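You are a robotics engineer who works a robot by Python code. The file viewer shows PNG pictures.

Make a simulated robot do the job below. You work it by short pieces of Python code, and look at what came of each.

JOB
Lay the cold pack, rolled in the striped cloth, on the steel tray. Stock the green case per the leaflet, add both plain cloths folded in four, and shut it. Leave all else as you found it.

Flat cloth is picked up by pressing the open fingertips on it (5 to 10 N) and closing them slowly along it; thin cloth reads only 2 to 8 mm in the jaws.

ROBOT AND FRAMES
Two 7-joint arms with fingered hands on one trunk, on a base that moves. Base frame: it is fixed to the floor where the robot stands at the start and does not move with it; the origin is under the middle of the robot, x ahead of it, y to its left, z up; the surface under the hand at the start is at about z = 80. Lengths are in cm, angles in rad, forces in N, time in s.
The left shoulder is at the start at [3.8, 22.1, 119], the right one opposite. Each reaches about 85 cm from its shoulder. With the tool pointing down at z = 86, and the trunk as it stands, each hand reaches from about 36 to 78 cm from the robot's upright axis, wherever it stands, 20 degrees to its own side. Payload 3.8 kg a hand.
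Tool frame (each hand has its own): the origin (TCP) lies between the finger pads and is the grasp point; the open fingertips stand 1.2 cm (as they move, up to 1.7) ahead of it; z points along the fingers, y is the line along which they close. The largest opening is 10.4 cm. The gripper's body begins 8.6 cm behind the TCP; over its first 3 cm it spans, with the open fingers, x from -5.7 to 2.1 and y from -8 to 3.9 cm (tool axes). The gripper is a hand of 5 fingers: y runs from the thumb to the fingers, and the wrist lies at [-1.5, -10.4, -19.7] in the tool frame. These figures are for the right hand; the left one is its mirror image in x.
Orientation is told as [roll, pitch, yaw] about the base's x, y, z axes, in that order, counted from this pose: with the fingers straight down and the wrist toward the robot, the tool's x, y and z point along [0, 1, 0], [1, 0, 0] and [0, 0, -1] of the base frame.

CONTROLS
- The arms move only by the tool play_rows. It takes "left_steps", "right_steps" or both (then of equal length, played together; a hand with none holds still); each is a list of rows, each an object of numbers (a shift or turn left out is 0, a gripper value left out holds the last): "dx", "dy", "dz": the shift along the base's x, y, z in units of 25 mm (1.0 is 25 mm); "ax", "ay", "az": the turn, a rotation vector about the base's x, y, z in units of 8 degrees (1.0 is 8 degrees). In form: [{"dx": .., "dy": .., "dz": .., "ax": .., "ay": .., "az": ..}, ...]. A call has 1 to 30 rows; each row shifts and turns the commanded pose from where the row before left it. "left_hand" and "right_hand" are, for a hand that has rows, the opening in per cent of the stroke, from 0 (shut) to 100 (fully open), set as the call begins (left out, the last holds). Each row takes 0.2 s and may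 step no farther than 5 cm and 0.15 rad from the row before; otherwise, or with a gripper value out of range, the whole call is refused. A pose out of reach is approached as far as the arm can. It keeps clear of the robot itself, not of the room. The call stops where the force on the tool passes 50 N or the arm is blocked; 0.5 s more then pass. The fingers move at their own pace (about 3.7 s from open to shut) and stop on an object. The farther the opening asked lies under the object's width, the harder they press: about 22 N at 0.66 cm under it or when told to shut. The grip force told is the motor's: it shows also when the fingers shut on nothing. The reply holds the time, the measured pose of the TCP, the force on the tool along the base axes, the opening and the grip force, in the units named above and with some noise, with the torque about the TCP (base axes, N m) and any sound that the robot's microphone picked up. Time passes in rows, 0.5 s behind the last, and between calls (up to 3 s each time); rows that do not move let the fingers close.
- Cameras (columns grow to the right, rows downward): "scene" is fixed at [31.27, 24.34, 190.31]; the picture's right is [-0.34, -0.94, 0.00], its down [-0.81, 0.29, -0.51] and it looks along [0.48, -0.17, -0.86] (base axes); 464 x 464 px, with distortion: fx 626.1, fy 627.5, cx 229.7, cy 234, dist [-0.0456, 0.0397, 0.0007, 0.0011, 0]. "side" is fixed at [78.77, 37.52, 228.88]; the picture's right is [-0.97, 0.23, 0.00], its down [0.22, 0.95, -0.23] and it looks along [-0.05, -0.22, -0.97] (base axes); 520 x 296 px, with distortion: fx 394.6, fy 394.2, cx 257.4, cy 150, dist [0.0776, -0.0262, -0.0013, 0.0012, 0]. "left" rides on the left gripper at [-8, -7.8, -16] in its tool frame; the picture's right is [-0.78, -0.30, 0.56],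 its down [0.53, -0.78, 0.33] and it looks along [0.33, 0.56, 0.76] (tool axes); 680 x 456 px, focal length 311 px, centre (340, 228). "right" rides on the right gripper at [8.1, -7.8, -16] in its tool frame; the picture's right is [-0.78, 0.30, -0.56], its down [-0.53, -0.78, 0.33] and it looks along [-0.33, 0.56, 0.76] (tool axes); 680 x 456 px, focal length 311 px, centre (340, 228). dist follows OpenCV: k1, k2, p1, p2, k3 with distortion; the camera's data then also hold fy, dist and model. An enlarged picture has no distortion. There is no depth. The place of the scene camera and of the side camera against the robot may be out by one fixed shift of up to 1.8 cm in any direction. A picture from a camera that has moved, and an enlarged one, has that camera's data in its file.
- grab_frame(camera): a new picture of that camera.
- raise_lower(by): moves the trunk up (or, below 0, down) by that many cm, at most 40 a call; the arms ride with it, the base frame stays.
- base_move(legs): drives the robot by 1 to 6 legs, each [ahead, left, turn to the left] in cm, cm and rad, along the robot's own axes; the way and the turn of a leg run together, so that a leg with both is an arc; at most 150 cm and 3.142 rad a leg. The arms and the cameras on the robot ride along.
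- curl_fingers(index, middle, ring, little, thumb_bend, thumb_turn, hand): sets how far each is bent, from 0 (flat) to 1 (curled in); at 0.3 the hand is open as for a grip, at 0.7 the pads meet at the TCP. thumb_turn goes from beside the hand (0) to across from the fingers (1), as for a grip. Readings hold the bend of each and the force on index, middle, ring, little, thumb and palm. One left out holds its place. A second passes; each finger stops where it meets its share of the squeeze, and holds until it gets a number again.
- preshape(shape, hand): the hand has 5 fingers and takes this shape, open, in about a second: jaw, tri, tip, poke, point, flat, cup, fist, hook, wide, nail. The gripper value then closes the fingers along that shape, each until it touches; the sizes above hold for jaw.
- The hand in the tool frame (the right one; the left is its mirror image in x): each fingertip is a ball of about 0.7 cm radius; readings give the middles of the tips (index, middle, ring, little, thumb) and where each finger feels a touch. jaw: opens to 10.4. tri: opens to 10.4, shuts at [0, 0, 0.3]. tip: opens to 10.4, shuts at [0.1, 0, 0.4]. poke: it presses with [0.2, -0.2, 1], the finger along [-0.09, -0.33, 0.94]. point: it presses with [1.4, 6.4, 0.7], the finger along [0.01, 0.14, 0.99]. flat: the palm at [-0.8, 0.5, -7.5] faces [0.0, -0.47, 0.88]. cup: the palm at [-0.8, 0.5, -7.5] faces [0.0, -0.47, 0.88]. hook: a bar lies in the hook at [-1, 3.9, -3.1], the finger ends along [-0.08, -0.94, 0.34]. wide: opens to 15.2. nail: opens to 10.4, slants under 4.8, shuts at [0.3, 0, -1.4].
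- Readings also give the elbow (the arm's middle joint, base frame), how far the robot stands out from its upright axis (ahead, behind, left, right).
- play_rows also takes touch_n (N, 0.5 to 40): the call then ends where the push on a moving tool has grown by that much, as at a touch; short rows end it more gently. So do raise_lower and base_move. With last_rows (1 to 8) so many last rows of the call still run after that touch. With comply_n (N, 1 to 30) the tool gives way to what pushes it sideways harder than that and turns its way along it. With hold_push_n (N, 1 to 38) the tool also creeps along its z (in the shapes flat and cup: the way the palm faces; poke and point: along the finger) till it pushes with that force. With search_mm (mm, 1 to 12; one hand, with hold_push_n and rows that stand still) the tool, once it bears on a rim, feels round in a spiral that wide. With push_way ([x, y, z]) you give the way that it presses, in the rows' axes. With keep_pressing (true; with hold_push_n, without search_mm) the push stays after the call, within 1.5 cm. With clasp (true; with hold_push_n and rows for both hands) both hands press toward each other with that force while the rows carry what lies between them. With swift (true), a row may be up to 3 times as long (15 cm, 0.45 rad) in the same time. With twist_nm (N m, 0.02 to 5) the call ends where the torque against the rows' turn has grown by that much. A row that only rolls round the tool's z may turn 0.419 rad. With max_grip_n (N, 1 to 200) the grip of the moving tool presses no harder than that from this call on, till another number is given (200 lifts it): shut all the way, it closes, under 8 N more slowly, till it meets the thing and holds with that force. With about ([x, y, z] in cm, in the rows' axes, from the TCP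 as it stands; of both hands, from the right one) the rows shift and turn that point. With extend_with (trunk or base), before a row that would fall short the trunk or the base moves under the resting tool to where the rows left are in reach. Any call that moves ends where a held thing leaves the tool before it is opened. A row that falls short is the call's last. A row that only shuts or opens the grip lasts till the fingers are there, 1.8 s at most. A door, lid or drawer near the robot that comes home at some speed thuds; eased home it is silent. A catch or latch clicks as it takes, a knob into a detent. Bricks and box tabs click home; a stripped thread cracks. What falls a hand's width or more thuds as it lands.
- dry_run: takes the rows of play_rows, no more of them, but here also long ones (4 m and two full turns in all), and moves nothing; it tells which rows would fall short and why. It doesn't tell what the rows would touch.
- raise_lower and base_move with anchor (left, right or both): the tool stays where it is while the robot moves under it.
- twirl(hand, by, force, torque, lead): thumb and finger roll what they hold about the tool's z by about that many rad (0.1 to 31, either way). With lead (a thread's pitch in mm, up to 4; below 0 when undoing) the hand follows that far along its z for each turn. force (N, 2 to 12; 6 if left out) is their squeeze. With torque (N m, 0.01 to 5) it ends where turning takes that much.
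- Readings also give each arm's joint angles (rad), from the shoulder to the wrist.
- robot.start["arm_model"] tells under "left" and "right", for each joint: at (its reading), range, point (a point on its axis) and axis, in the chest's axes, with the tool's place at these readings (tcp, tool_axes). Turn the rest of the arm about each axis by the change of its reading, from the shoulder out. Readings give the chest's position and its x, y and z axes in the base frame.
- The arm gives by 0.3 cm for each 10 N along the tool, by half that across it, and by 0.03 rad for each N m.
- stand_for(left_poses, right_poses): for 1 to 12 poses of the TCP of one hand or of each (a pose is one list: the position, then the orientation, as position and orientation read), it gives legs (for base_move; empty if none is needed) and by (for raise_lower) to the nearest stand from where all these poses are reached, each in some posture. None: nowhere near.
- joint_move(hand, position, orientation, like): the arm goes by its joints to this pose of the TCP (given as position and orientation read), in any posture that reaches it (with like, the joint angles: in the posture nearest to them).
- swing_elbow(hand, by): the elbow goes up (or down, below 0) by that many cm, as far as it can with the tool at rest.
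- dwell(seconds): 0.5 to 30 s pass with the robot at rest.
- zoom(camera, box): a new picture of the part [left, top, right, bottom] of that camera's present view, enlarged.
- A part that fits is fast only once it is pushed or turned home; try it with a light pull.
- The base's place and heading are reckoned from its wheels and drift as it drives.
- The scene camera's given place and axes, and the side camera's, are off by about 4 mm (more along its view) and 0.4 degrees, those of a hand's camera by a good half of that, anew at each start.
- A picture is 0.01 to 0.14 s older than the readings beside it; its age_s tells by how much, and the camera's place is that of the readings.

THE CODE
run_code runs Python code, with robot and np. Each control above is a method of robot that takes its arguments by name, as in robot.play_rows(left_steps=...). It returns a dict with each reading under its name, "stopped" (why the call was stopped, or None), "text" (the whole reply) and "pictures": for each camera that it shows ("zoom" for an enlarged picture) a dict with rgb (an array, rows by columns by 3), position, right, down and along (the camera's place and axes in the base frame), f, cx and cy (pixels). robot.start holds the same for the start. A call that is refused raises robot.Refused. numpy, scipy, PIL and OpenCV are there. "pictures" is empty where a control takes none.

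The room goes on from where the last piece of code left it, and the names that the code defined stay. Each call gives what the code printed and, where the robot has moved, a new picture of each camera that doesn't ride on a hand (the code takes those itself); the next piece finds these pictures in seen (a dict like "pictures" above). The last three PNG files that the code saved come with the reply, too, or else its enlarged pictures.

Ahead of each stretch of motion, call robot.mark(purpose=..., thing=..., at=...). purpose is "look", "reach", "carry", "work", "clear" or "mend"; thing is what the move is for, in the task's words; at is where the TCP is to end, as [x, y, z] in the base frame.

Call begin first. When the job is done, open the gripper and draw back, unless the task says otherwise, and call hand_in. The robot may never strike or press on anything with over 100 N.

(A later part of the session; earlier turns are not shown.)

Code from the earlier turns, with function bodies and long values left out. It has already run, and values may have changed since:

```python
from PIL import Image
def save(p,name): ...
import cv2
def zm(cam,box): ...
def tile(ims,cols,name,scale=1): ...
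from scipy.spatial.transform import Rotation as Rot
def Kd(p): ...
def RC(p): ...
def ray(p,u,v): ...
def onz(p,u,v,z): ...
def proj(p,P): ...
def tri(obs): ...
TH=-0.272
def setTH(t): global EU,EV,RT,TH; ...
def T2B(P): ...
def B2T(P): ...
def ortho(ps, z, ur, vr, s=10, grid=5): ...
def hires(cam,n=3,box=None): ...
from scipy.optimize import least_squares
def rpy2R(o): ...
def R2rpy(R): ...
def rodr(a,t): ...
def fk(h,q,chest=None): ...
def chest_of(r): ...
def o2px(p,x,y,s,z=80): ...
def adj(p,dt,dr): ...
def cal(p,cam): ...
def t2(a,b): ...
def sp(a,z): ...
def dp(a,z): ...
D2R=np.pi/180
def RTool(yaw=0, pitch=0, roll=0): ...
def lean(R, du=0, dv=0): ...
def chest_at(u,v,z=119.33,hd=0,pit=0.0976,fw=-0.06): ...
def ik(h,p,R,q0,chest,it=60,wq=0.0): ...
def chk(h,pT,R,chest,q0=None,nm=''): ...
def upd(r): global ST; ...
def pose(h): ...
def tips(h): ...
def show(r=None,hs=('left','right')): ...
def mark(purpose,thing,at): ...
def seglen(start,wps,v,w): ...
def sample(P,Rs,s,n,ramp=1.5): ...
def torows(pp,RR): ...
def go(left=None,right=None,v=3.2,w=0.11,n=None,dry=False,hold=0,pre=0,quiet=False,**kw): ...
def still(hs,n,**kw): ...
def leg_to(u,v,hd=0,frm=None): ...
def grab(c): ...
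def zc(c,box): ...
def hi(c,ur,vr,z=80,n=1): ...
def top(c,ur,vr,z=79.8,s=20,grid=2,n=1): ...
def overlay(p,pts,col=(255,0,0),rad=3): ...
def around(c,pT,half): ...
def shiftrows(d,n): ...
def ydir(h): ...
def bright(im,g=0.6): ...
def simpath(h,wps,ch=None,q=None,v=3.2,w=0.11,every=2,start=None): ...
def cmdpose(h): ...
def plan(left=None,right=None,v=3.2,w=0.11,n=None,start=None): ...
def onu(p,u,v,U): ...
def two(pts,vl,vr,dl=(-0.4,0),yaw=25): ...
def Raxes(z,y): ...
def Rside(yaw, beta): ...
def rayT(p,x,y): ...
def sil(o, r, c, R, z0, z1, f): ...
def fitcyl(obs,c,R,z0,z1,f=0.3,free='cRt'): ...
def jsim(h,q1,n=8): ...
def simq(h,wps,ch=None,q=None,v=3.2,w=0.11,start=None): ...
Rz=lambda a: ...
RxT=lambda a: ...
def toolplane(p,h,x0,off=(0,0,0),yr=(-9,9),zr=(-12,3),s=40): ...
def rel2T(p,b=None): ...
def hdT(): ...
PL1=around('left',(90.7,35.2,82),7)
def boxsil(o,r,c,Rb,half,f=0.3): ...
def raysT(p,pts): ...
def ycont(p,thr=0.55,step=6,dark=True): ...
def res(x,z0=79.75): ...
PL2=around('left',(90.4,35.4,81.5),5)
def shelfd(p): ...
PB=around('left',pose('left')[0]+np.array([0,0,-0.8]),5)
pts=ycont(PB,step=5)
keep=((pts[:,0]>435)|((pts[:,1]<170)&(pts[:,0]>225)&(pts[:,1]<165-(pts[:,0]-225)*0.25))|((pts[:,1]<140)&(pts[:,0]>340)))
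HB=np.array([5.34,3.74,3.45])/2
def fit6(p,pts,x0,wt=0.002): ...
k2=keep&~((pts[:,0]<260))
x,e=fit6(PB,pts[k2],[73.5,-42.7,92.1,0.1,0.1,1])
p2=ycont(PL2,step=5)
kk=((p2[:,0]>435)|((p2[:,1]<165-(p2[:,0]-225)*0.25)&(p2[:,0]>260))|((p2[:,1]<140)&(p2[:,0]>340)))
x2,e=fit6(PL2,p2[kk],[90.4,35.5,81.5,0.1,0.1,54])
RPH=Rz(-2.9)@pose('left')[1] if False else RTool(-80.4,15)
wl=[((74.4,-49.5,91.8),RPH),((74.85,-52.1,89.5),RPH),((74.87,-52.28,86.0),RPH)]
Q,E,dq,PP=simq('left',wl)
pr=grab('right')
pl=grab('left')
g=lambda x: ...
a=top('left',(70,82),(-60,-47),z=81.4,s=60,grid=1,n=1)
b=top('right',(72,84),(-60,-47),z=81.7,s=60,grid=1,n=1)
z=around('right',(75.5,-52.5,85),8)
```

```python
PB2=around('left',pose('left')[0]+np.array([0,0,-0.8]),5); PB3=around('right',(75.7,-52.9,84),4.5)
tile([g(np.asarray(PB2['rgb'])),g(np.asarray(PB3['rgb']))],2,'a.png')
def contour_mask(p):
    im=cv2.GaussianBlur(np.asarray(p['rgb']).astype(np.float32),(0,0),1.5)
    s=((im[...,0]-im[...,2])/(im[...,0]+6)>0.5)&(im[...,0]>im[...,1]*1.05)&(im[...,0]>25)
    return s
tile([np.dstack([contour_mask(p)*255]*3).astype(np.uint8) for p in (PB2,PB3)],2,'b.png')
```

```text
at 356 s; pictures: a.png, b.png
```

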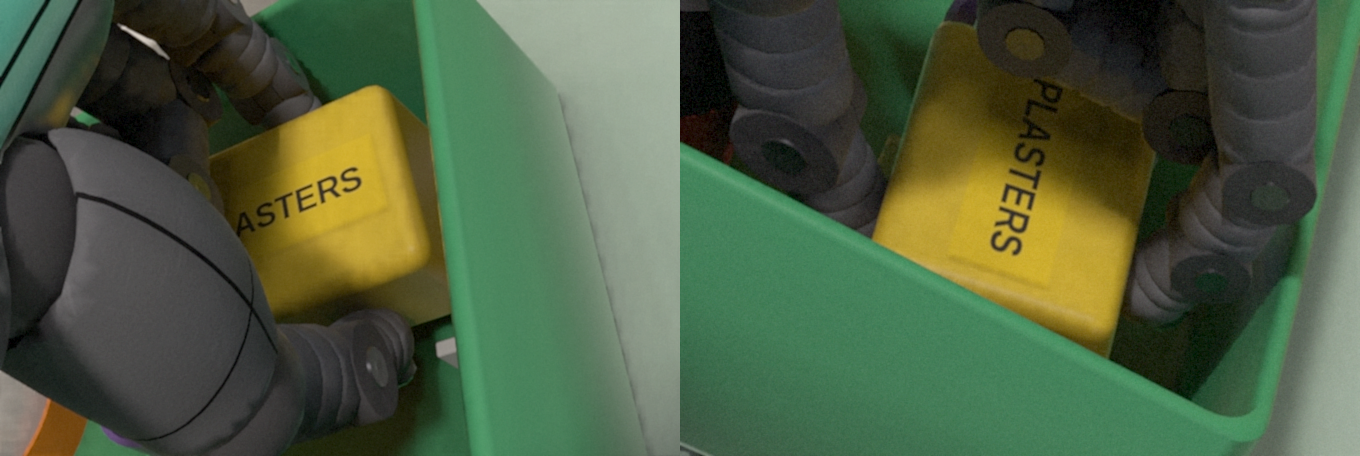

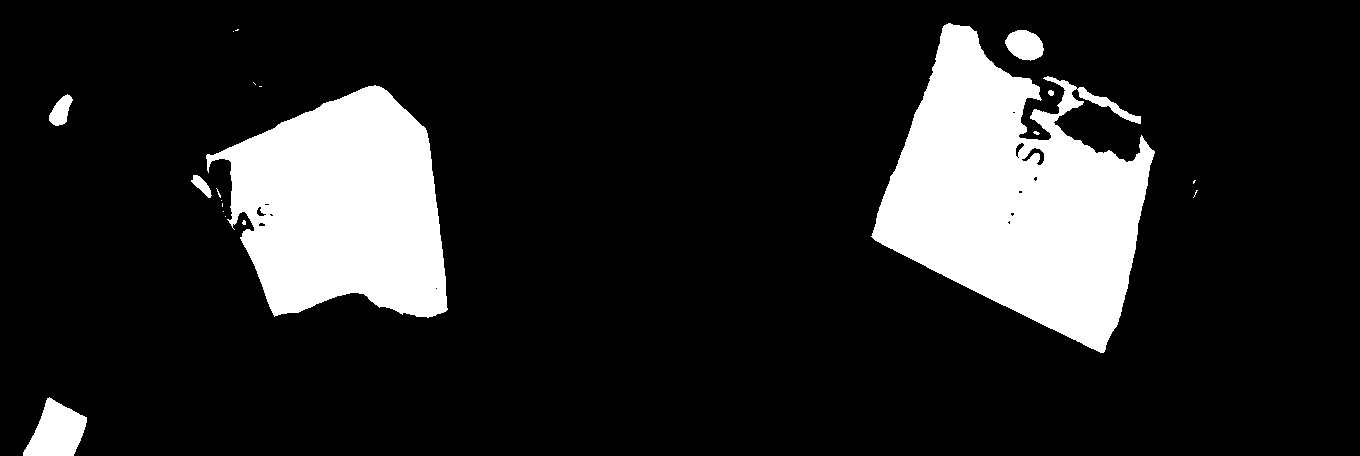

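```python
Rb0=rodr(np.array([0,0,1.]),53.79*D2R); c0=np.array([90.43,35.48,79.75+3.45/2])
L1={'P':(268,241),'L':(281,237),'A':(294,232),'S':(309,227),'T':(323,222),'E':(338,217),'R':(352,213),'s':(367,208)}
loc={k:(B2T(onz(PL1,*v,83.2))-c0)@Rb0 for k,v in L1.items()}; print({k:v.round(2) for k,v in loc.items()})
L2={'A':(246,223),'S':(267,213),'T':(287,205),'E':(308,196),'R':(329,188),'s':(351,179)}
L3={'P':(369,91),'L':(362,112),'A':(355,133),'S':(349,154),'T':(345,175),'E':(338,197),'R':(332,219),'s':(326,242)}
def cont(p):
    s=contour_mask(p); return max(cv2.findContours(s.astype(np.uint8),cv2.RETR_EXTERNAL,cv2.CHAIN_APPROX_NONE)[0],key=lambda c:cv2.contourArea(c))[:,0,:][::5].astype(float)
c2=cont(PB2); c2=c2[((c2[:,1]<150)&(c2[:,0]>240)&(c2[:,0]<422)&(c2[:,1]<165-(c2[:,0]-200)*0.15))]; c2=np.r_[c2,[[418,324.5],[430,321],[445,316.5]]]
c3=cont(PB3); c3=c3[((c3[:,0]<275)&(c3[:,1]<228)&(c3[:,1]<520-c3[:,0]*1.0))|((c3[:,0]>432)&(c3[:,1]>165)&(c3[:,1]<330))]
o2,r2=raysT(PB2,c2); o3,r3=raysT(PB3,c3); off0=np.array([0.85,-0.78,0.3])
def pr_(p,X,xy):
    o,r=rayT(p,*xy); d=X-o; return d-r*(d@r)
def res(x):
    Rb=Rot.from_rotvec(np.array([x[3],x[4],0])*D2R).as_matrix()@rodr(np.array([0,0,1.]),x[5]*D2R); c=x[:3]; off=off0+x[6:9]
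    e=[boxsil(o2,r2,c,Rb,HB),boxsil(o3,r3,c+off,Rb,HB)]
    e+=[pr_(PB2,c+Rb@loc[k],v) for k,v in L2.items()]+[pr_(PB3,c+off+Rb@loc[k],v) for k,v in L3.items()]+[0.2*x[6:9]]
    return np.concatenate(e)
s=least_squares(res,[74.95,-52.2,82.9,1,1,1,0.01,0.01,0.01],loss='soft_l1',f_scale=0.03,x_scale=[1,1,1,10,10,10,1,1,1]); x=s.x; print(x,np.sqrt(np.mean(s.fun**2)))
Rb=Rot.from_rotvec(np.array([x[3],x[4],0])*D2R).as_matrix()@rodr(np.array([0,0,1.]),x[5]*D2R)
for sx in(-1,1):
    for sy in(1,-1): print(sx,sy,x[:3]+Rb@(HB*[sx,sy,-1]))
print(tips('left'))
```

```text
{'P': array([1.7 , 0.01, 1.73]), 'L': array([1.23, 0.02, 1.73]), 'A': array([ 0.77, -0.  ,  1.73]), 'S': array([ 0.25, -0.  ,  1.73]), 'T': array([-0.22, -0.01,  1.73]), 'E': array([-0.72, -0.02,  1.73]), 'R': array([-1.18,  0.  ,  1.73]), 's': array([-1.66, -0.  ,  1.73])}
[ 75.   -51.97  83.55  -2.65  -5.49   3.16  -0.9    0.08   0.59] 0.052626145996990746
-1 1 [ 72.42 -50.33  81.49]
-1 -1 [ 72.61 -54.06  81.68]
1 1 [ 77.72 -50.03  81.99]
1 -1 [ 77.92 -53.76  82.18]
[[ 75.18 -54.61  83.94]
 [ 75.56 -50.64  89.29]
 [ 77.01 -49.97  89.87]
 [ 78.22 -49.41  90.43]
 [ 74.58 -49.78  82.74]]
at 356 s; pictures: none, as the robot has not moved
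```

```python
def Rof(x): return Rot.from_rotvec(np.array([x[3],x[4],0])*D2R).as_matrix()@rodr(np.array([0,0,1.]),x[5]*D2R)
def drawbox(p,x,off=0):
    im=g(np.asarray(p['rgb'])).copy(); Rb=Rof(x); h=HB-0.09
    C={(a,b,c):proj(p,T2B(x[:3]+off+Rb@(h*[a,b,c])))[0] for a in(-1,1) for b in(-1,1) for c in(-1,1)}
    for k in C:
        for i in range(3):
            if k[i]<0:
                k2=list(k); k2[i]=1; cv2.line(im,tuple(int(t) for t in C[k]),tuple(int(t) for t in C[tuple(k2)]),(255,0,0),1)
    return im
def resL(x):
    Rb=Rof(x); c=x[:3]
    return np.concatenate([boxsil(o2,r2,c,Rb,HB)]+[pr_(PB2,c+Rb@loc[k],v) for k,v in L2.items()])
def resR(x):
    Rb=Rof(x); c=x[:3]
    return np.concatenate([boxsil(o3,r3,c,Rb,HB)]+[pr_(PB3,c+Rb@loc[k],v) for k,v in L3.items()])
outs=[]
for f,x0 in [(resL,[74.95,-52.2,82.9,1,-12,1]),(resL,[74.95,-52.2,82.9,1,12,1]),(resR,[75.8,-53,83.2,1,-12,1]),(resR,[75.8,-53,83.2,1,12,1])]:
    s=least_squares(f,x0,loss='soft_l1',f_scale=0.03,x_scale=[1,1,1,10,10,10]); print(s.x,np.sqrt(np.mean(s.fun**2))); outs.append(s.x)
# before the touch, with the lettering too
LB={'A':(256,220),'S':(277,211),'T':(297,203),'E':(317,195),'R':(337,187),'s':(358,178)}
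oB,rB=raysT(PB,pts[k2])
s=least_squares(lambda x:np.concatenate([boxsil(oB,rB,x[:3],Rof(x),HB)]+[pr_(PB,x[:3]+Rof(x)@loc[k],v) for k,v in LB.items()]),[73.3,-42.4,92.1,0.1,0.1,3],loss='soft_l1',f_scale=0.03,x_scale=[1,1,1,10,10,10]); print('before',s.x,np.sqrt(np.mean(s.fun**2)),s.x[:3]-[73.32,-42.67,92.95])
i1=drawbox(PB2,outs[0]); i2=drawbox(PB3,outs[2])
for x_,y_ in c2: cv2.circle(i1,(int(x_),int(y_)),2,(0,0,255),1)
for x_,y_ in c3: cv2.circle(i2,(int(x_),int(y_)),2,(0,0,255),1)
tile([i1,i2,drawbox(PB,s.x)],2,'a.png')
```

```text
[ 74.88 -51.79  83.79  -9.19  -9.     4.5 ] 0.021736185794458223
[ 74.88 -51.79  83.79  -9.21  -9.01   4.51] 0.021739253743916342
[ 74.61 -52.82  84.74 -10.85  -4.63   1.99] 0.03116943483988828
[ 74.6  -52.82  84.75 -10.84  -4.56   1.97] 0.0311750430942472
before [ 73.14 -42.24  92.35  -1.18   0.39   3.11] 0.025432431199803852 [-0.18  0.43 -0.6 ]
at 356 s; pictures: a.png
```

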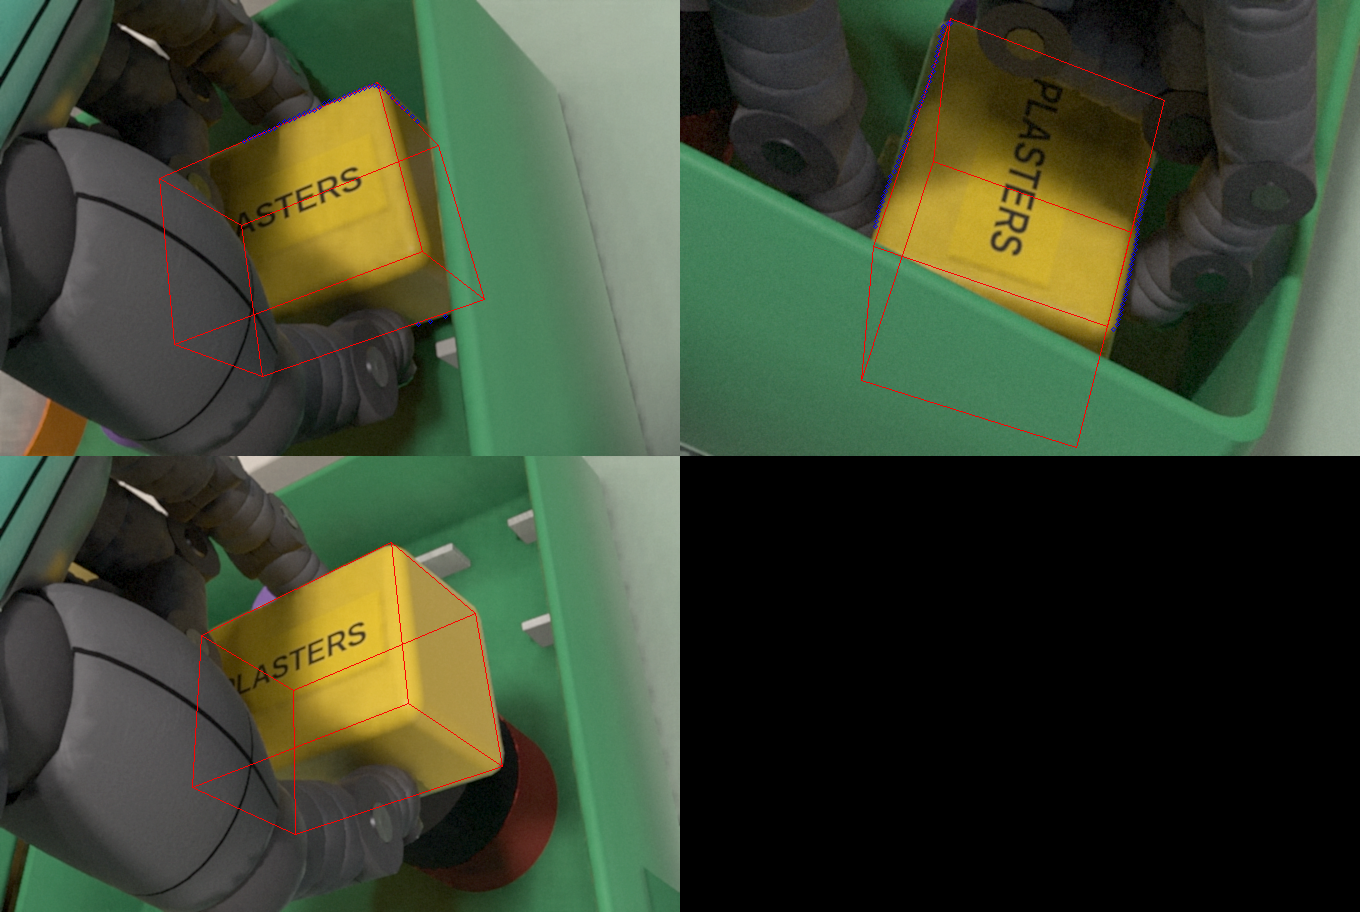

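```python
from scipy.ndimage import map_coordinates
def refine(p,pts,cen,rng=7):
    im=np.asarray(p['rgb']).astype(np.float32); f=cv2.GaussianBlur(im[...,0]-im[...,2],(0,0),1.2)
    gy,gx=np.gradient(cv2.GaussianBlur(f,(0,0),3)); out=[]
    for x,y in pts:
        n=-np.array([gx[int(y),int(x)],gy[int(y),int(x)]]); n/=np.linalg.norm(n)+1e-9
        t=np.arange(-rng,rng+.01,0.25); v=map_coordinates(f,[y+t*n[1],x+t*n[0]],order=1); d=-np.gradient(v); w=np.maximum(d-0.5*d.max(),0); tt=(w*t).sum()/w.sum()
        out.append([x+tt*n[0],y+tt*n[1]])
    return np.array(out)
p1=ycont(PL1); p1=p1[~((p1[:,0]<360)&(p1[:,1]>305))]; p1=refine(PL1,p1,None); o1,r1=raysT(PL1,p1)
def res1(x): return boxsil(o1,r1,np.array([x[0],x[1],79.75+x[5]/2]),rodr(np.array([0,0,1.]),x[2]*D2R),x[3:6]/2,x[6])
s=least_squares(res1,[90.4,35.4,54,5.5,3.8,3.5,0.3],loss='soft_l1',f_scale=0.02,diff_step=1e-4); print(s.x,np.sqrt(np.mean(s.fun**2))); X1=s.x
HB=X1[3:6]/2; FR=X1[6]
Rb0=rodr(np.array([0,0,1.]),X1[2]*D2R); c0=np.array([X1[0],X1[1],79.75+HB[2]])
loc={k:(B2T(onz(PL1,*v,79.75+2*HB[2]))-c0)@Rb0 for k,v in L1.items()}; print({k:v.round(2) for k,v in loc.items()})
def mk(p,pts,L):
    o,r=raysT(p,refine(p,pts,None))
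    return lambda x,off=0:np.concatenate([boxsil(o,r,x[:3]+off,Rof(x),HB,FR)]+[pr_(p,x[:3]+off+Rof(x)@loc[k],v) for k,v in L.items()])
def fit(f,x0): 
    s=least_squares(f,x0,loss='soft_l1',f_scale=0.02,x_scale=([1,1,1,10,10,10]+[1]*3)[:len(x0)]); print(s.x,'rms %.3f'%np.sqrt(np.mean(s.fun**2))); return s.x
xb=fit(mk(PB,pts[k2],LB),[73.3,-42.4,92.1,0.1,0.1,3]); print('rel before',xb[:3]-[73.32,-42.67,92.95])
fL=mk(PB2,c2,L2); fR=mk(PB3,c3,L3)
xl=fit(fL,[74.95,-52.2,82.9,-5,-8,1]); xr=fit(fR,[75.8,-53,83.2,-5,-8,1])
xj=fit(lambda x:np.r_[fL(x),fR(x,off0+x[6:9]),0.5*x[6:9]],list(xl)+[0.01]*3)
for x in (xl,xj):
    print([ (x[:3]+Rof(x)@(HB*[sx,sy,-1])).round(2) for sx in(-1,1) for sy in(1,-1)])
```

```text
[90.33 35.48 53.94  5.49  3.94  3.55  0.45] 0.004184833109253878
{'P': array([ 1.69, -0.01,  1.77]), 'L': array([1.22, 0.  , 1.77]), 'A': array([ 0.76, -0.02,  1.77]), 'S': array([ 0.24, -0.02,  1.77]), 'T': array([-0.23, -0.03,  1.77]), 'E': array([-0.73, -0.03,  1.77]), 'R': array([-1.18, -0.01,  1.77]), 's': array([-1.65, -0.02,  1.77])}
[ 73.24 -42.38  92.16  -2.36   0.82   2.35] rms 0.018
rel before [-0.08  0.29 -0.79]
[ 75.07 -52.06  83.43 -10.53  -7.9    3.84] rms 0.011
[ 76.24 -52.9   83.43 -11.19  -9.83   2.39] rms 0.023
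[ 75.1  -52.12  83.38 -10.78  -7.58   2.6    0.02   0.01  -0.09] rms 0.023
[array([ 72.49, -50.67,  80.98]), array([ 72.7 , -54.53,  81.74]), array([ 77.92, -50.24,  81.67]), array([ 78.13, -54.1 ,  82.42])]
[array([ 72.55, -50.68,  80.94]), array([ 72.68, -54.54,  81.69]), array([ 77.99, -50.36,  81.61]), array([ 78.12, -54.23,  82.37])]
at 356 s; pictures: none, as the robot has not moved
```

```python
def uplane(p,U,vr,zr,s=50):
    vs=np.arange(vr[1],vr[0],-1/s); zs=np.arange(zr[1],zr[0],-1/s); V,Z=np.meshgrid(vs,zs)
    P=T2B(np.stack([np.full(V.size,U),V.ravel(),Z.ravel()],1)); uv=proj(p,P).astype(np.float32).reshape(V.shape+(2,))
    out=g(cv2.remap(np.asarray(p['rgb']).astype(np.uint8),uv[...,0],uv[...,1],cv2.INTER_CUBIC)); ov=out.copy()
    for v in range(int(np.ceil(vr[0])),int(vr[1])+1): x=int((vr[1]-v)*s); cv2.line(ov,(x,0),(x,out.shape[0]),(255,0,255),1); cv2.putText(out,str(v),(x+2,12),0,0.4,(255,255,0),1)
    for z in range(int(np.ceil(zr[0])),int(zr[1])+1): y=int((zr[1]-z)*s); cv2.line(ov,(0,y),(out.shape[1],y),(255,0,255),1); cv2.putText(out,str(z),(2,y-2),0,0.4,(255,255,0),1)
    return cv2.addWeighted(ov,0.3,out,0.7,0)
z=around('right',(76,-53,86),7)
a=uplane(z,76.0,(-59,-45),(81,92),60); b=uplane(z,75.0,(-59,-45),(81,92),60); tile([a,b],2,'a.png'); print(tips('left')+off0)
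```

```text
[[ 76.03 -55.39  84.24]
 [ 76.41 -51.42  89.59]
 [ 77.86 -50.75  90.17]
 [ 79.07 -50.19  90.73]
 [ 75.43 -50.56  83.04]]
at 356 s; pictures: a.png
```

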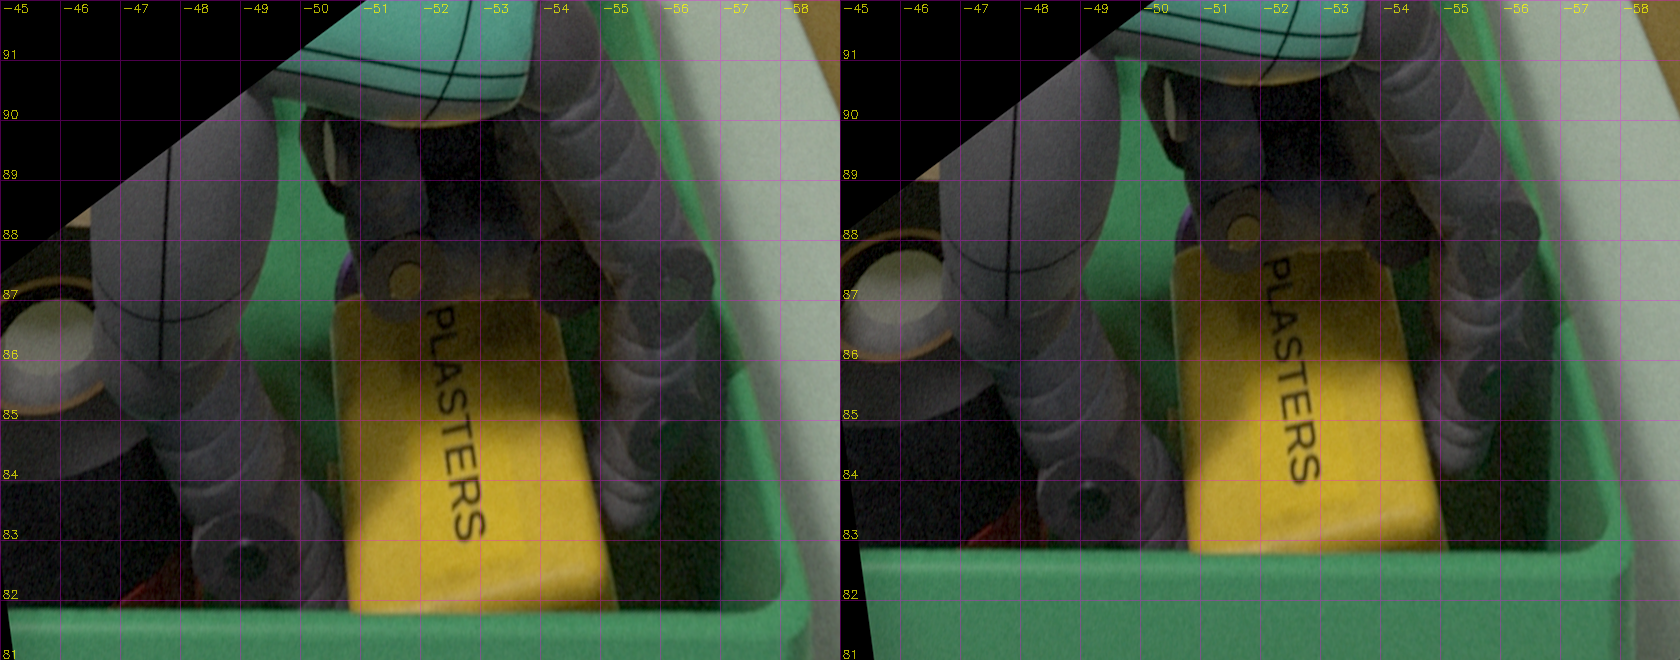

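```python
BT=rodr(np.array([0,0,1.]),TH)   # table axes in base
def regrip_pose(x,xt_rot,corner,target):
    Rb=Rof(x); Rt=Rof(np.r_[0,0,0,xt_rot]); dR=Rt@Rb.T
    p,R=pose('left'); c=x[:3]+Rb@(HB*corner)
    return np.array(target)+dR@(p-c), BT@dR@BT.T@R
pN,RN=regrip_pose(xj,[-6,-3.5,-0.2],[-1,1,-1],(72.08,-49.98,81.5)); print(pN,B2T(RN[:,2]),B2T(RN[:,1]))
mark('mend','plasters box into its holder',pN-[0,0,1])
p0,R0=pose('left')
r=go(left=[(p0+(pN-p0)*0.4+[0,0,0.3],R0),(pN,RN)],n=4)
PB4=around('left',pose('left')[0]+np.array([0,0,-0.8]),5)
z=around('right',(76,-53,86),7); a=uplane(z,76.0,(-59,-45),(81,92),45)
tile([g(np.asarray(PB4['rgb'])),a],2,'a.png')
a=top('left',(70,82),(-60,-47),z=81.7,s=60,grid=1,n=1); Image.fromarray(g(a)).save('b.png'); print(B2T(PB4['position']))
```

```text
[ 74.52 -52.07  83.94] [-0.03 -0.17 -0.98] [ 0.12 -0.98  0.16]
  > left joints allow a turn about the tool's z of: [0.349, -2.269]
  > stops so far: 1
left [ 74.56 -52.13  83.98] z [-0.03 -0.17 -0.98] y [ 0.12 -0.98  0.17] F [ 1.22 -0.28 -0.7 ] w 3.6 gf 10.9 [9.9, 0.1, 0.0, 0.0, 9.8, 0.0]
    q [ 1.12  0.23 -1.11  1.    1.47 -0.84 -0.66] elb [ 55. -12. 105.]
t 357.3 base [ 19.16 -27.67] hd -18.9 chest [ 18.91 -27.73 119.39]
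[ 66.02 -42.58  98.77]
at 357 s; pictures: scene, side, a.png, b.png
```

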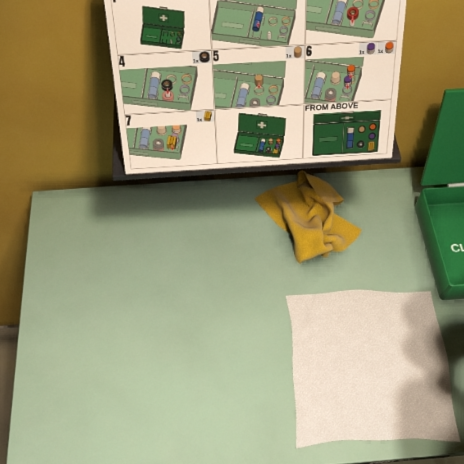

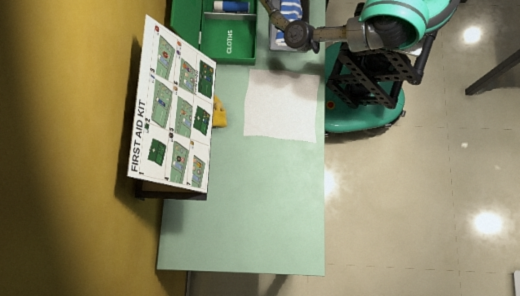

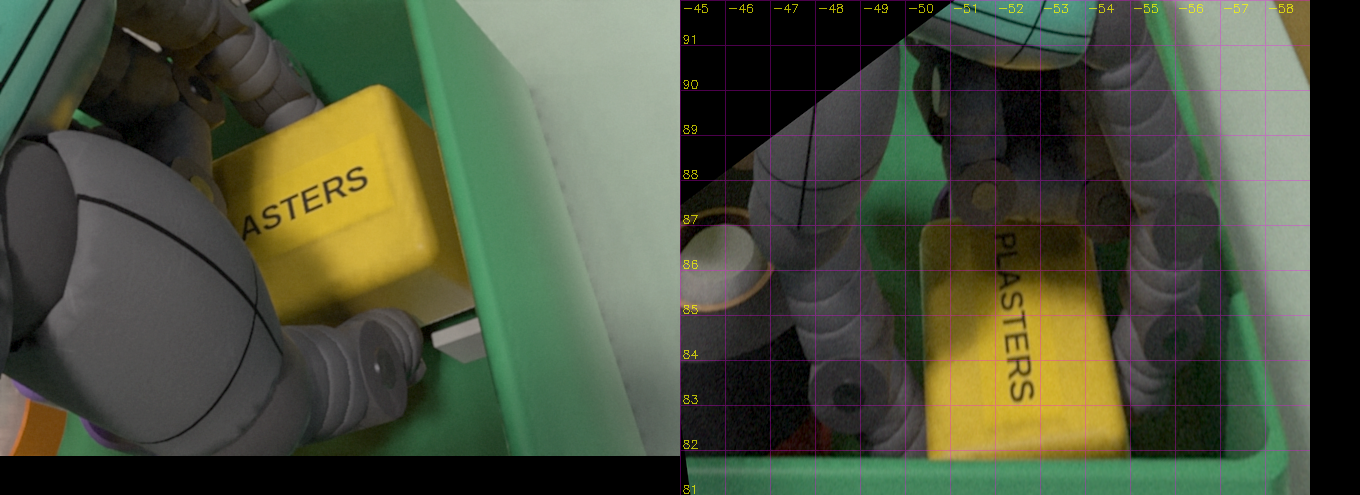

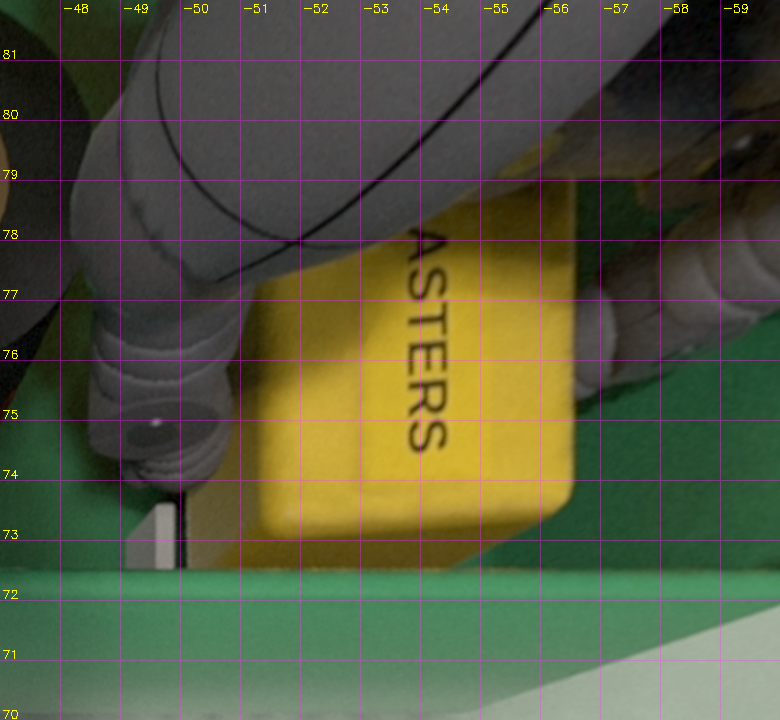

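```python
r=go(left=[((74.55,-52.1,83.25),RN)],n=3,touch_n=3)
PB5=around('left',pose('left')[0]+np.array([0,0,-0.8]),5)
z=around('right',(76,-53,86),7); a=uplane(z,76.0,(-59,-45),(81,92),45)
tile([g(np.asarray(PB5['rgb'])),a],2,'a.png')
a=top('left',(70,82),(-60,-47),z=81.7,s=60,grid=1,n=1); Image.fromarray(g(a)).save('b.png')
```

```text
> left joints allow a turn about the tool's z of: [0.349, -2.269]
  > stops so far: 1
left [ 74.5  -52.11  83.39] z [-0.03 -0.16 -0.99] y [ 0.12 -0.98  0.16] F [-0.18 -0.47  2.2 ] w 3.62 gf 11.0 [10.4, 0.1, 0.0, 0.0, 10.3, 0.1]
    q [ 1.11  0.23 -1.11  0.98  1.46 -0.84 -0.67] elb [ 55. -13. 105.]
t 358.2 base [ 19.16 -27.67] hd -18.9 chest [ 18.84 -27.75 119.4 ]
at 358 s; pictures: scene, side, a.png, b.png
```

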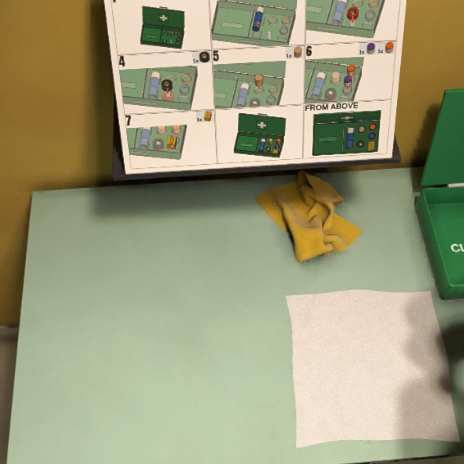

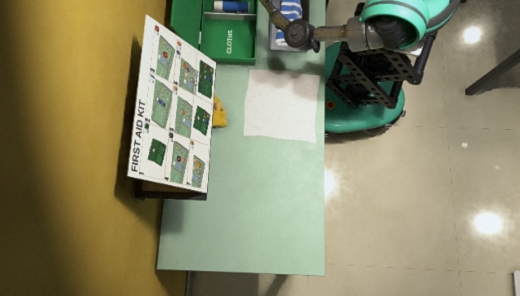

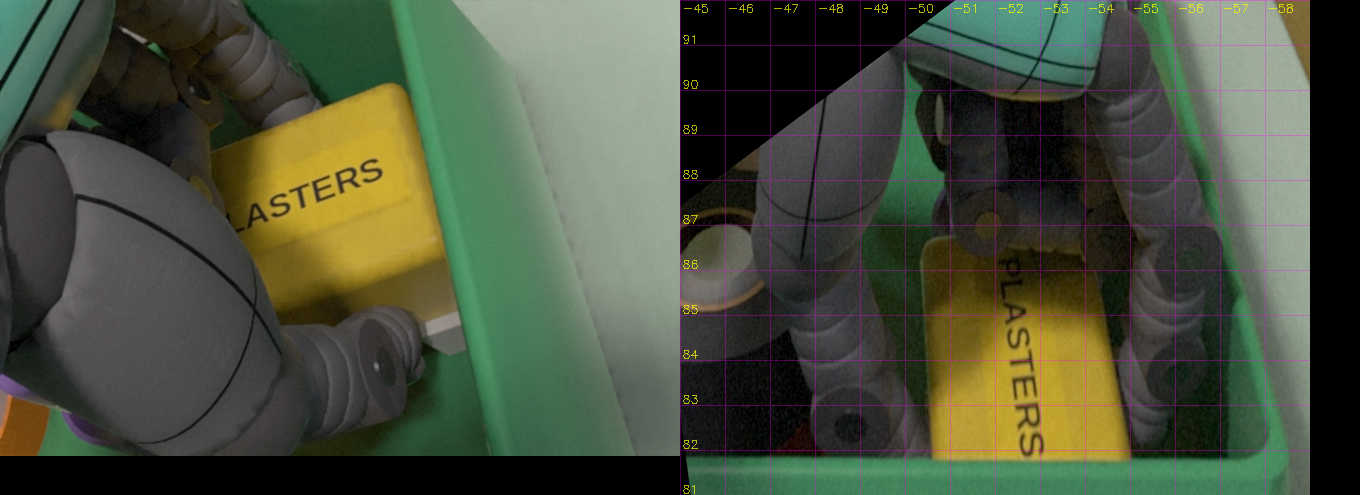

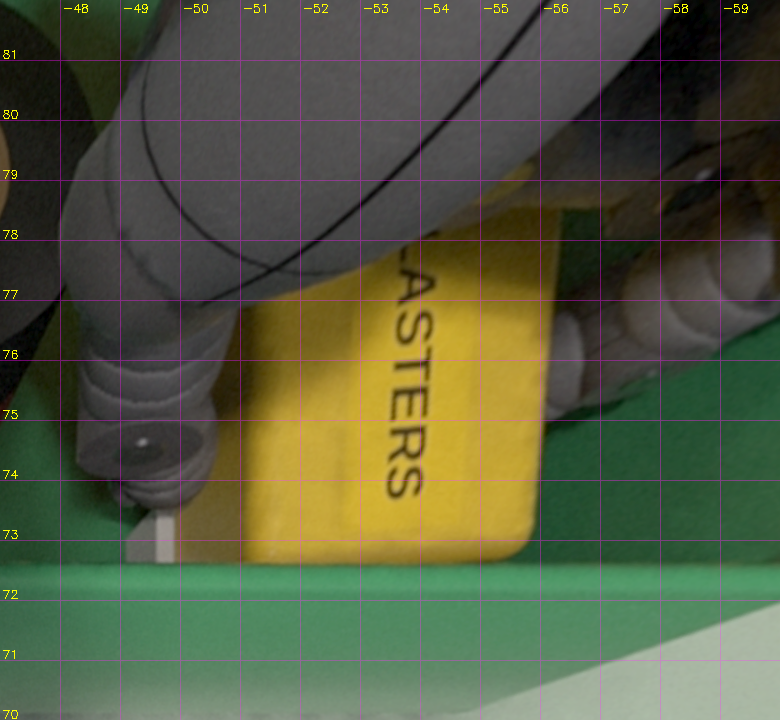

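```python
L4={'A':(252,226),'S':(273,216),'T':(294,208),'E':(315,198),'R':(336,189),'s':(357,180)}
L5={'A':(261,213),'S':(283,204),'T':(305,196),'E':(327,187),'R':(349,179),'s':(372,171)}
c4=cont(PB4); c4=c4[(c4[:,0]>235)&(c4[:,0]<425)&(c4[:,1]<160-(c4[:,0]-200)*0.12)]; c4=np.r_[c4,[[428,322],[440,318],[455,313]]]
c5=cont(PB5); c5=c5[(c5[:,0]>235)&(c5[:,0]<405)&(c5[:,1]<155-(c5[:,0]-200)*0.12)]
x4=fit(mk(PB4,c4,L4),[74.7,-51.9,83.6,-6,-4,0.1]); 
f5=mk(PB5,c5,L5); x5=fit(lambda x:np.r_[f5(x),0.01*(x[3]-x4[3])],[74.7,-51.9,83.2,-6,-12,0.1])
for x in (x4,x5):
    print([ (x[:3]+Rof(x)@(HB*[sx,sy,-1])).round(2) for sx in(-1,1) for sy in(1,-1)])
tile([drawbox(PB4,x4),drawbox(PB5,x5)],2,'a.png')
```

```text
[ 74.62 -51.7   83.75  -6.64  -4.71   2.87] rms 0.010
[ 74.7  -52.07  82.83  -5.74 -11.69   3.06] rms 0.007
[array([ 71.94, -50.1 ,  81.55]), array([ 72.12, -54.01,  82.02]), array([ 77.41, -49.8 ,  81.97]), array([ 77.58, -53.71,  82.44])]
[array([ 72.29, -50.47,  80.34]), array([ 72.46, -54.38,  80.78]), array([ 77.67, -50.12,  81.42]), array([ 77.83, -54.03,  81.86])]
at 358 s; pictures: a.png
```

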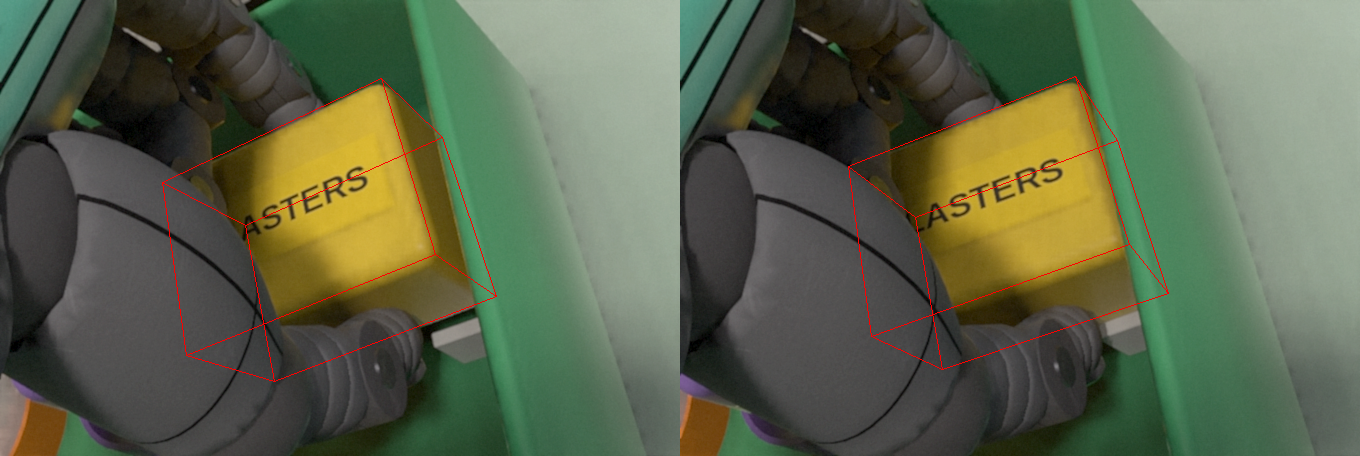

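```python
def rot_about(h,rv_deg,piv,shift=(0,0,0)):
    p,R=pose(h); dR=Rot.from_rotvec(np.array(rv_deg)*D2R).as_matrix()
    return np.array(piv)+dR@(p-np.array(piv))+np.array(shift), BT@dR@BT.T@R
pa,Ra=rot_about('left',[-1,0,-3.6],[72.3,-52.15,82.8],(0.0,0.08,0.05))
dR=Rot.from_rotvec(np.array([0,4.,0])*D2R).as_matrix(); pb=pa+[0.03,0,-0.3]; Rb_=BT@dR@BT.T@Ra
print(pa,pb)
r=go(left=[(pa,Ra),(pb,Rb_)],n=4,touch_n=4)
PB6=around('left',pose('left')[0]+np.array([0,0,-0.8]),5)
z=around('right',(76,-53,86),7); a=uplane(z,76.0,(-59,-45),(81,92),45)
tile([g(np.asarray(PB6['rgb'])),a],2,'a.png')
```

```text
[ 74.5  -52.16  83.44] [ 74.53 -52.16  83.14]
  > left joints allow a turn about the tool's z of: [0.175, -2.269]
  > stops so far: 1
left [ 74.53 -52.15  83.14] z [-0.11 -0.18 -0.98] y [ 0.08 -0.98  0.17] F [-0.39 -0.11  2.9 ] w 3.66 gf 10.8 [10.0, 0.0, 0.0, 0.0, 10.3, 0.0]
    q [ 1.13  0.15 -1.05  0.81  1.58 -0.93 -0.84] elb [ 55. -15. 105.]
t 359.3 base [ 19.16 -27.67] hd -18.9 chest [ 18.83 -27.74 119.39]
at 359 s; pictures: scene, side, a.png
```

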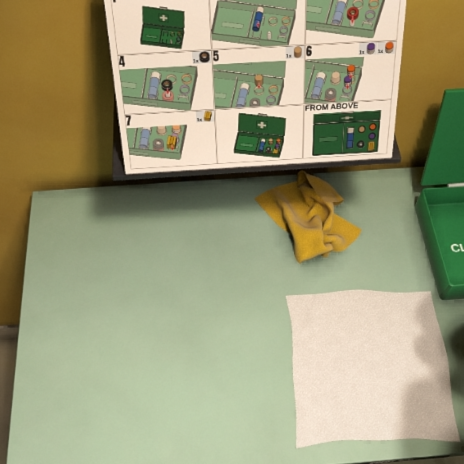

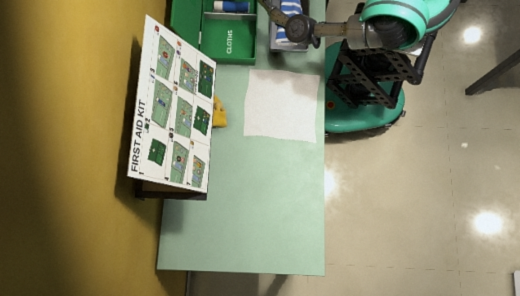

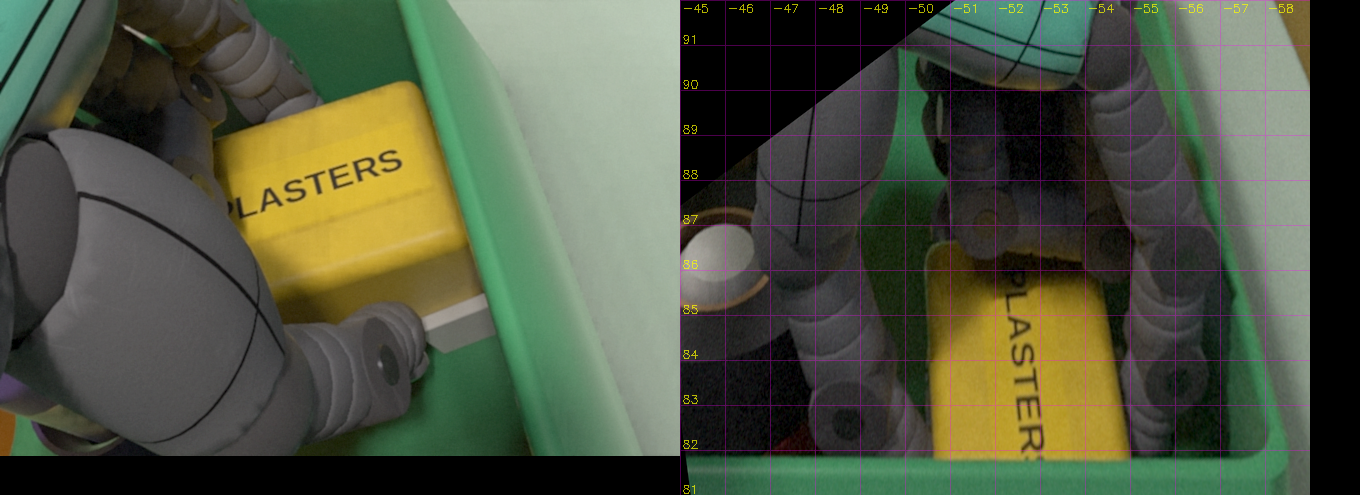

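```python
p,R=pose('left')
r=go(left=[(np.array([74.23,-52.1,83.05]),Rb_)],n=3,touch_n=5)
PB7=around('left',pose('left')[0]+np.array([0,0,-0.8]),5)
z=around('right',(76,-53,86),7); a=uplane(z,76.0,(-59,-45),(81,92),45)
tile([g(np.asarray(PB7['rgb'])),a],2,'a.png')
a=top('left',(70,82),(-60,-47),z=81.7,s=60,grid=1,n=1); Image.fromarray(g(a)).save('b.png')
```

```text
> left joints allow a turn about the tool's z of: [0.175, -2.269]
  > stops so far: 1
left [ 74.34 -52.13  83.11] z [-0.11 -0.18 -0.98] y [ 0.07 -0.98  0.17] F [ 1.39 -1.27  4.7 ] w 3.6 gf 10.9 [10.5, 0.1, 0.1, 0.1, 9.9, 0.0]
    q [ 1.12  0.16 -1.05  0.83  1.58 -0.93 -0.84] elb [ 55. -14. 105.]
t 360.4 base [ 19.16 -27.67] hd -18.9 chest [ 18.86 -27.72 119.39]
at 360 s; pictures: scene, side, a.png, b.png
```

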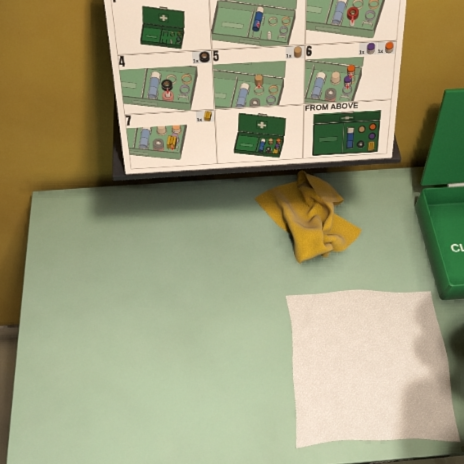

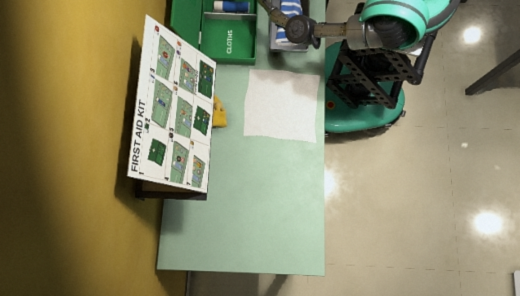

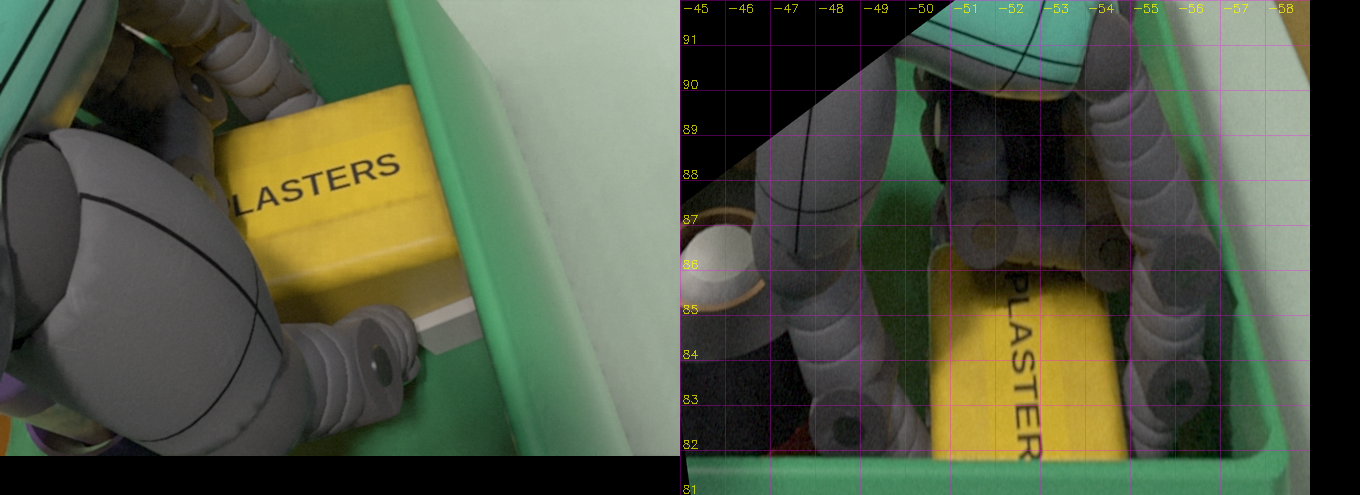

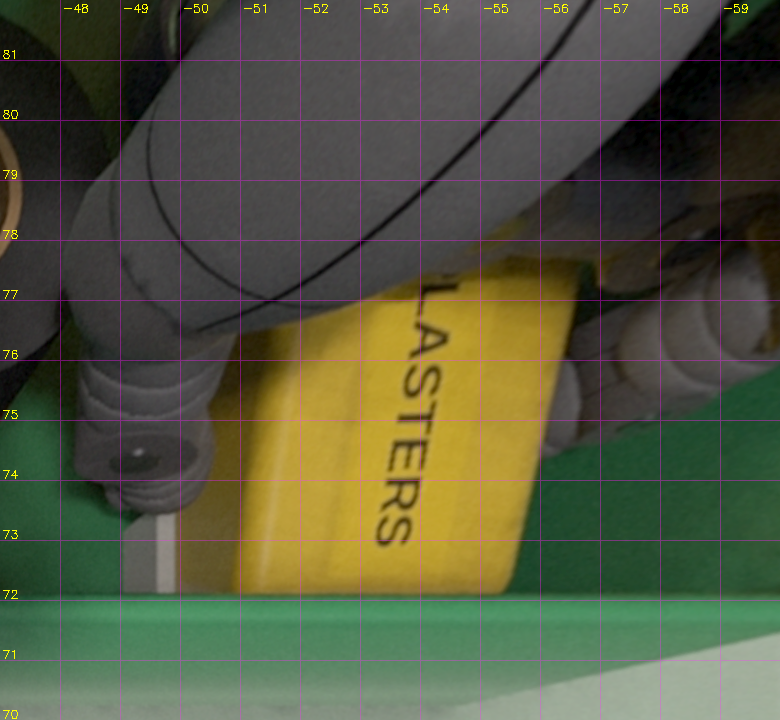

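```python
r=go(left=[(np.array([74.36,-52.0,83.3]),Rb_)],n=1,hold=2,left_hand=42)
z=around('right',(76,-53,86),7); a=uplane(z,76.0,(-59,-45),(81,92),45); PB8=around('left',pose('left')[0]+np.array([0,0,-0.8]),5)
tile([g(np.asarray(PB8['rgb'])),a],2,'a.png')
```

```text
> left joints allow a turn about the tool's z of: [0.175, -2.269]
  > stops so far: 1
left [ 74.27 -51.93  83.28] z [-0.11 -0.18 -0.98] y [ 0.06 -0.98  0.17] F [ 0.2  -1.09 -0.3 ] w 4.23 gf 0.0 [0.3, 0.1, 0.0, 0.0, 0.1, 0.0]
    q [ 1.12  0.17 -1.05  0.85  1.58 -0.94 -0.84] elb [ 55. -14. 105.]
t 361.4 base [ 19.16 -27.67] hd -18.9 chest [ 18.9  -27.74 119.39]
at 361 s; pictures: scene, side, a.png
```

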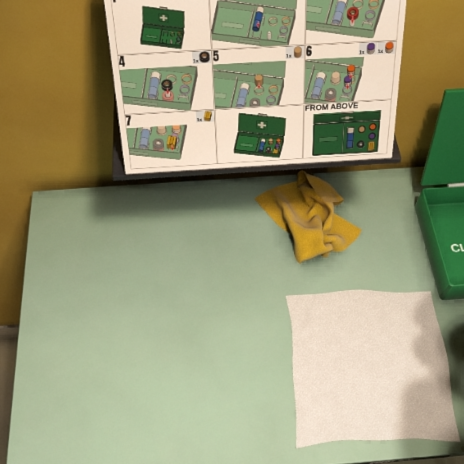

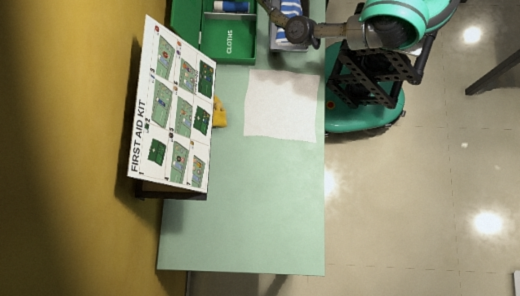

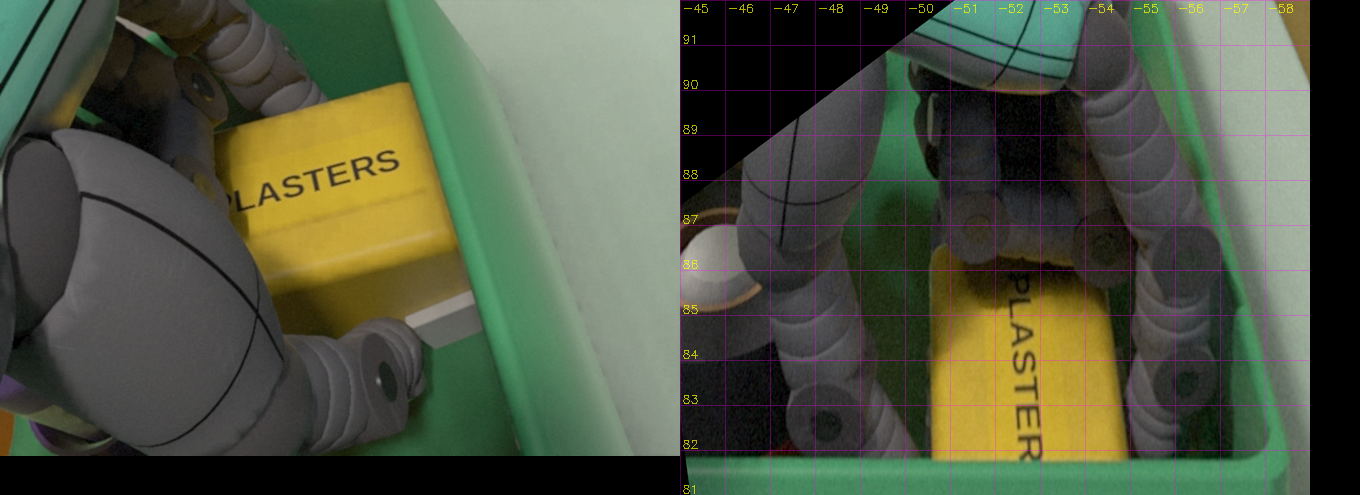

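```python
r=go(left=[(np.array([74.36,-52.0,86.0]),Rb_),(np.array([75.0,-52.3,88.6]),RTool(-84,8))],v=1.3)
PB9=around('left',(75,-52,82.5),5); PB10=around('right',(75.7,-52.9,84),5)
tile([g(np.asarray(PB9['rgb'])),g(np.asarray(PB10['rgb']))],2,'a.png')
a=top('left',(70,82),(-60,-47),z=81.7,s=60,grid=1,n=1); Image.fromarray(g(a)).save('b.png'); print(B2T(PB9['position']))
```

```text
> left joints allow a turn about the tool's z of: [0.524, -2.269]
  > stops so far: 1
left [ 74.99 -52.37  88.64] z [ 0.02 -0.14 -0.99] y [ 0.11 -0.98  0.14] F [ 0.45 -0.5   0.1 ] w 4.4 gf 0.1 [0.0, 0.1, 0.0, 0.0, 0.0, 0.1]
    q [ 1.2   0.27 -1.15  1.09  1.41 -0.89 -0.54] elb [ 56. -12. 107.]
t 363.1 base [ 19.16 -27.67] hd -18.9 chest [ 18.89 -27.75 119.41]
[ 65.73 -43.3  103.31]
at 363 s; pictures: scene, side, a.png, b.png
```

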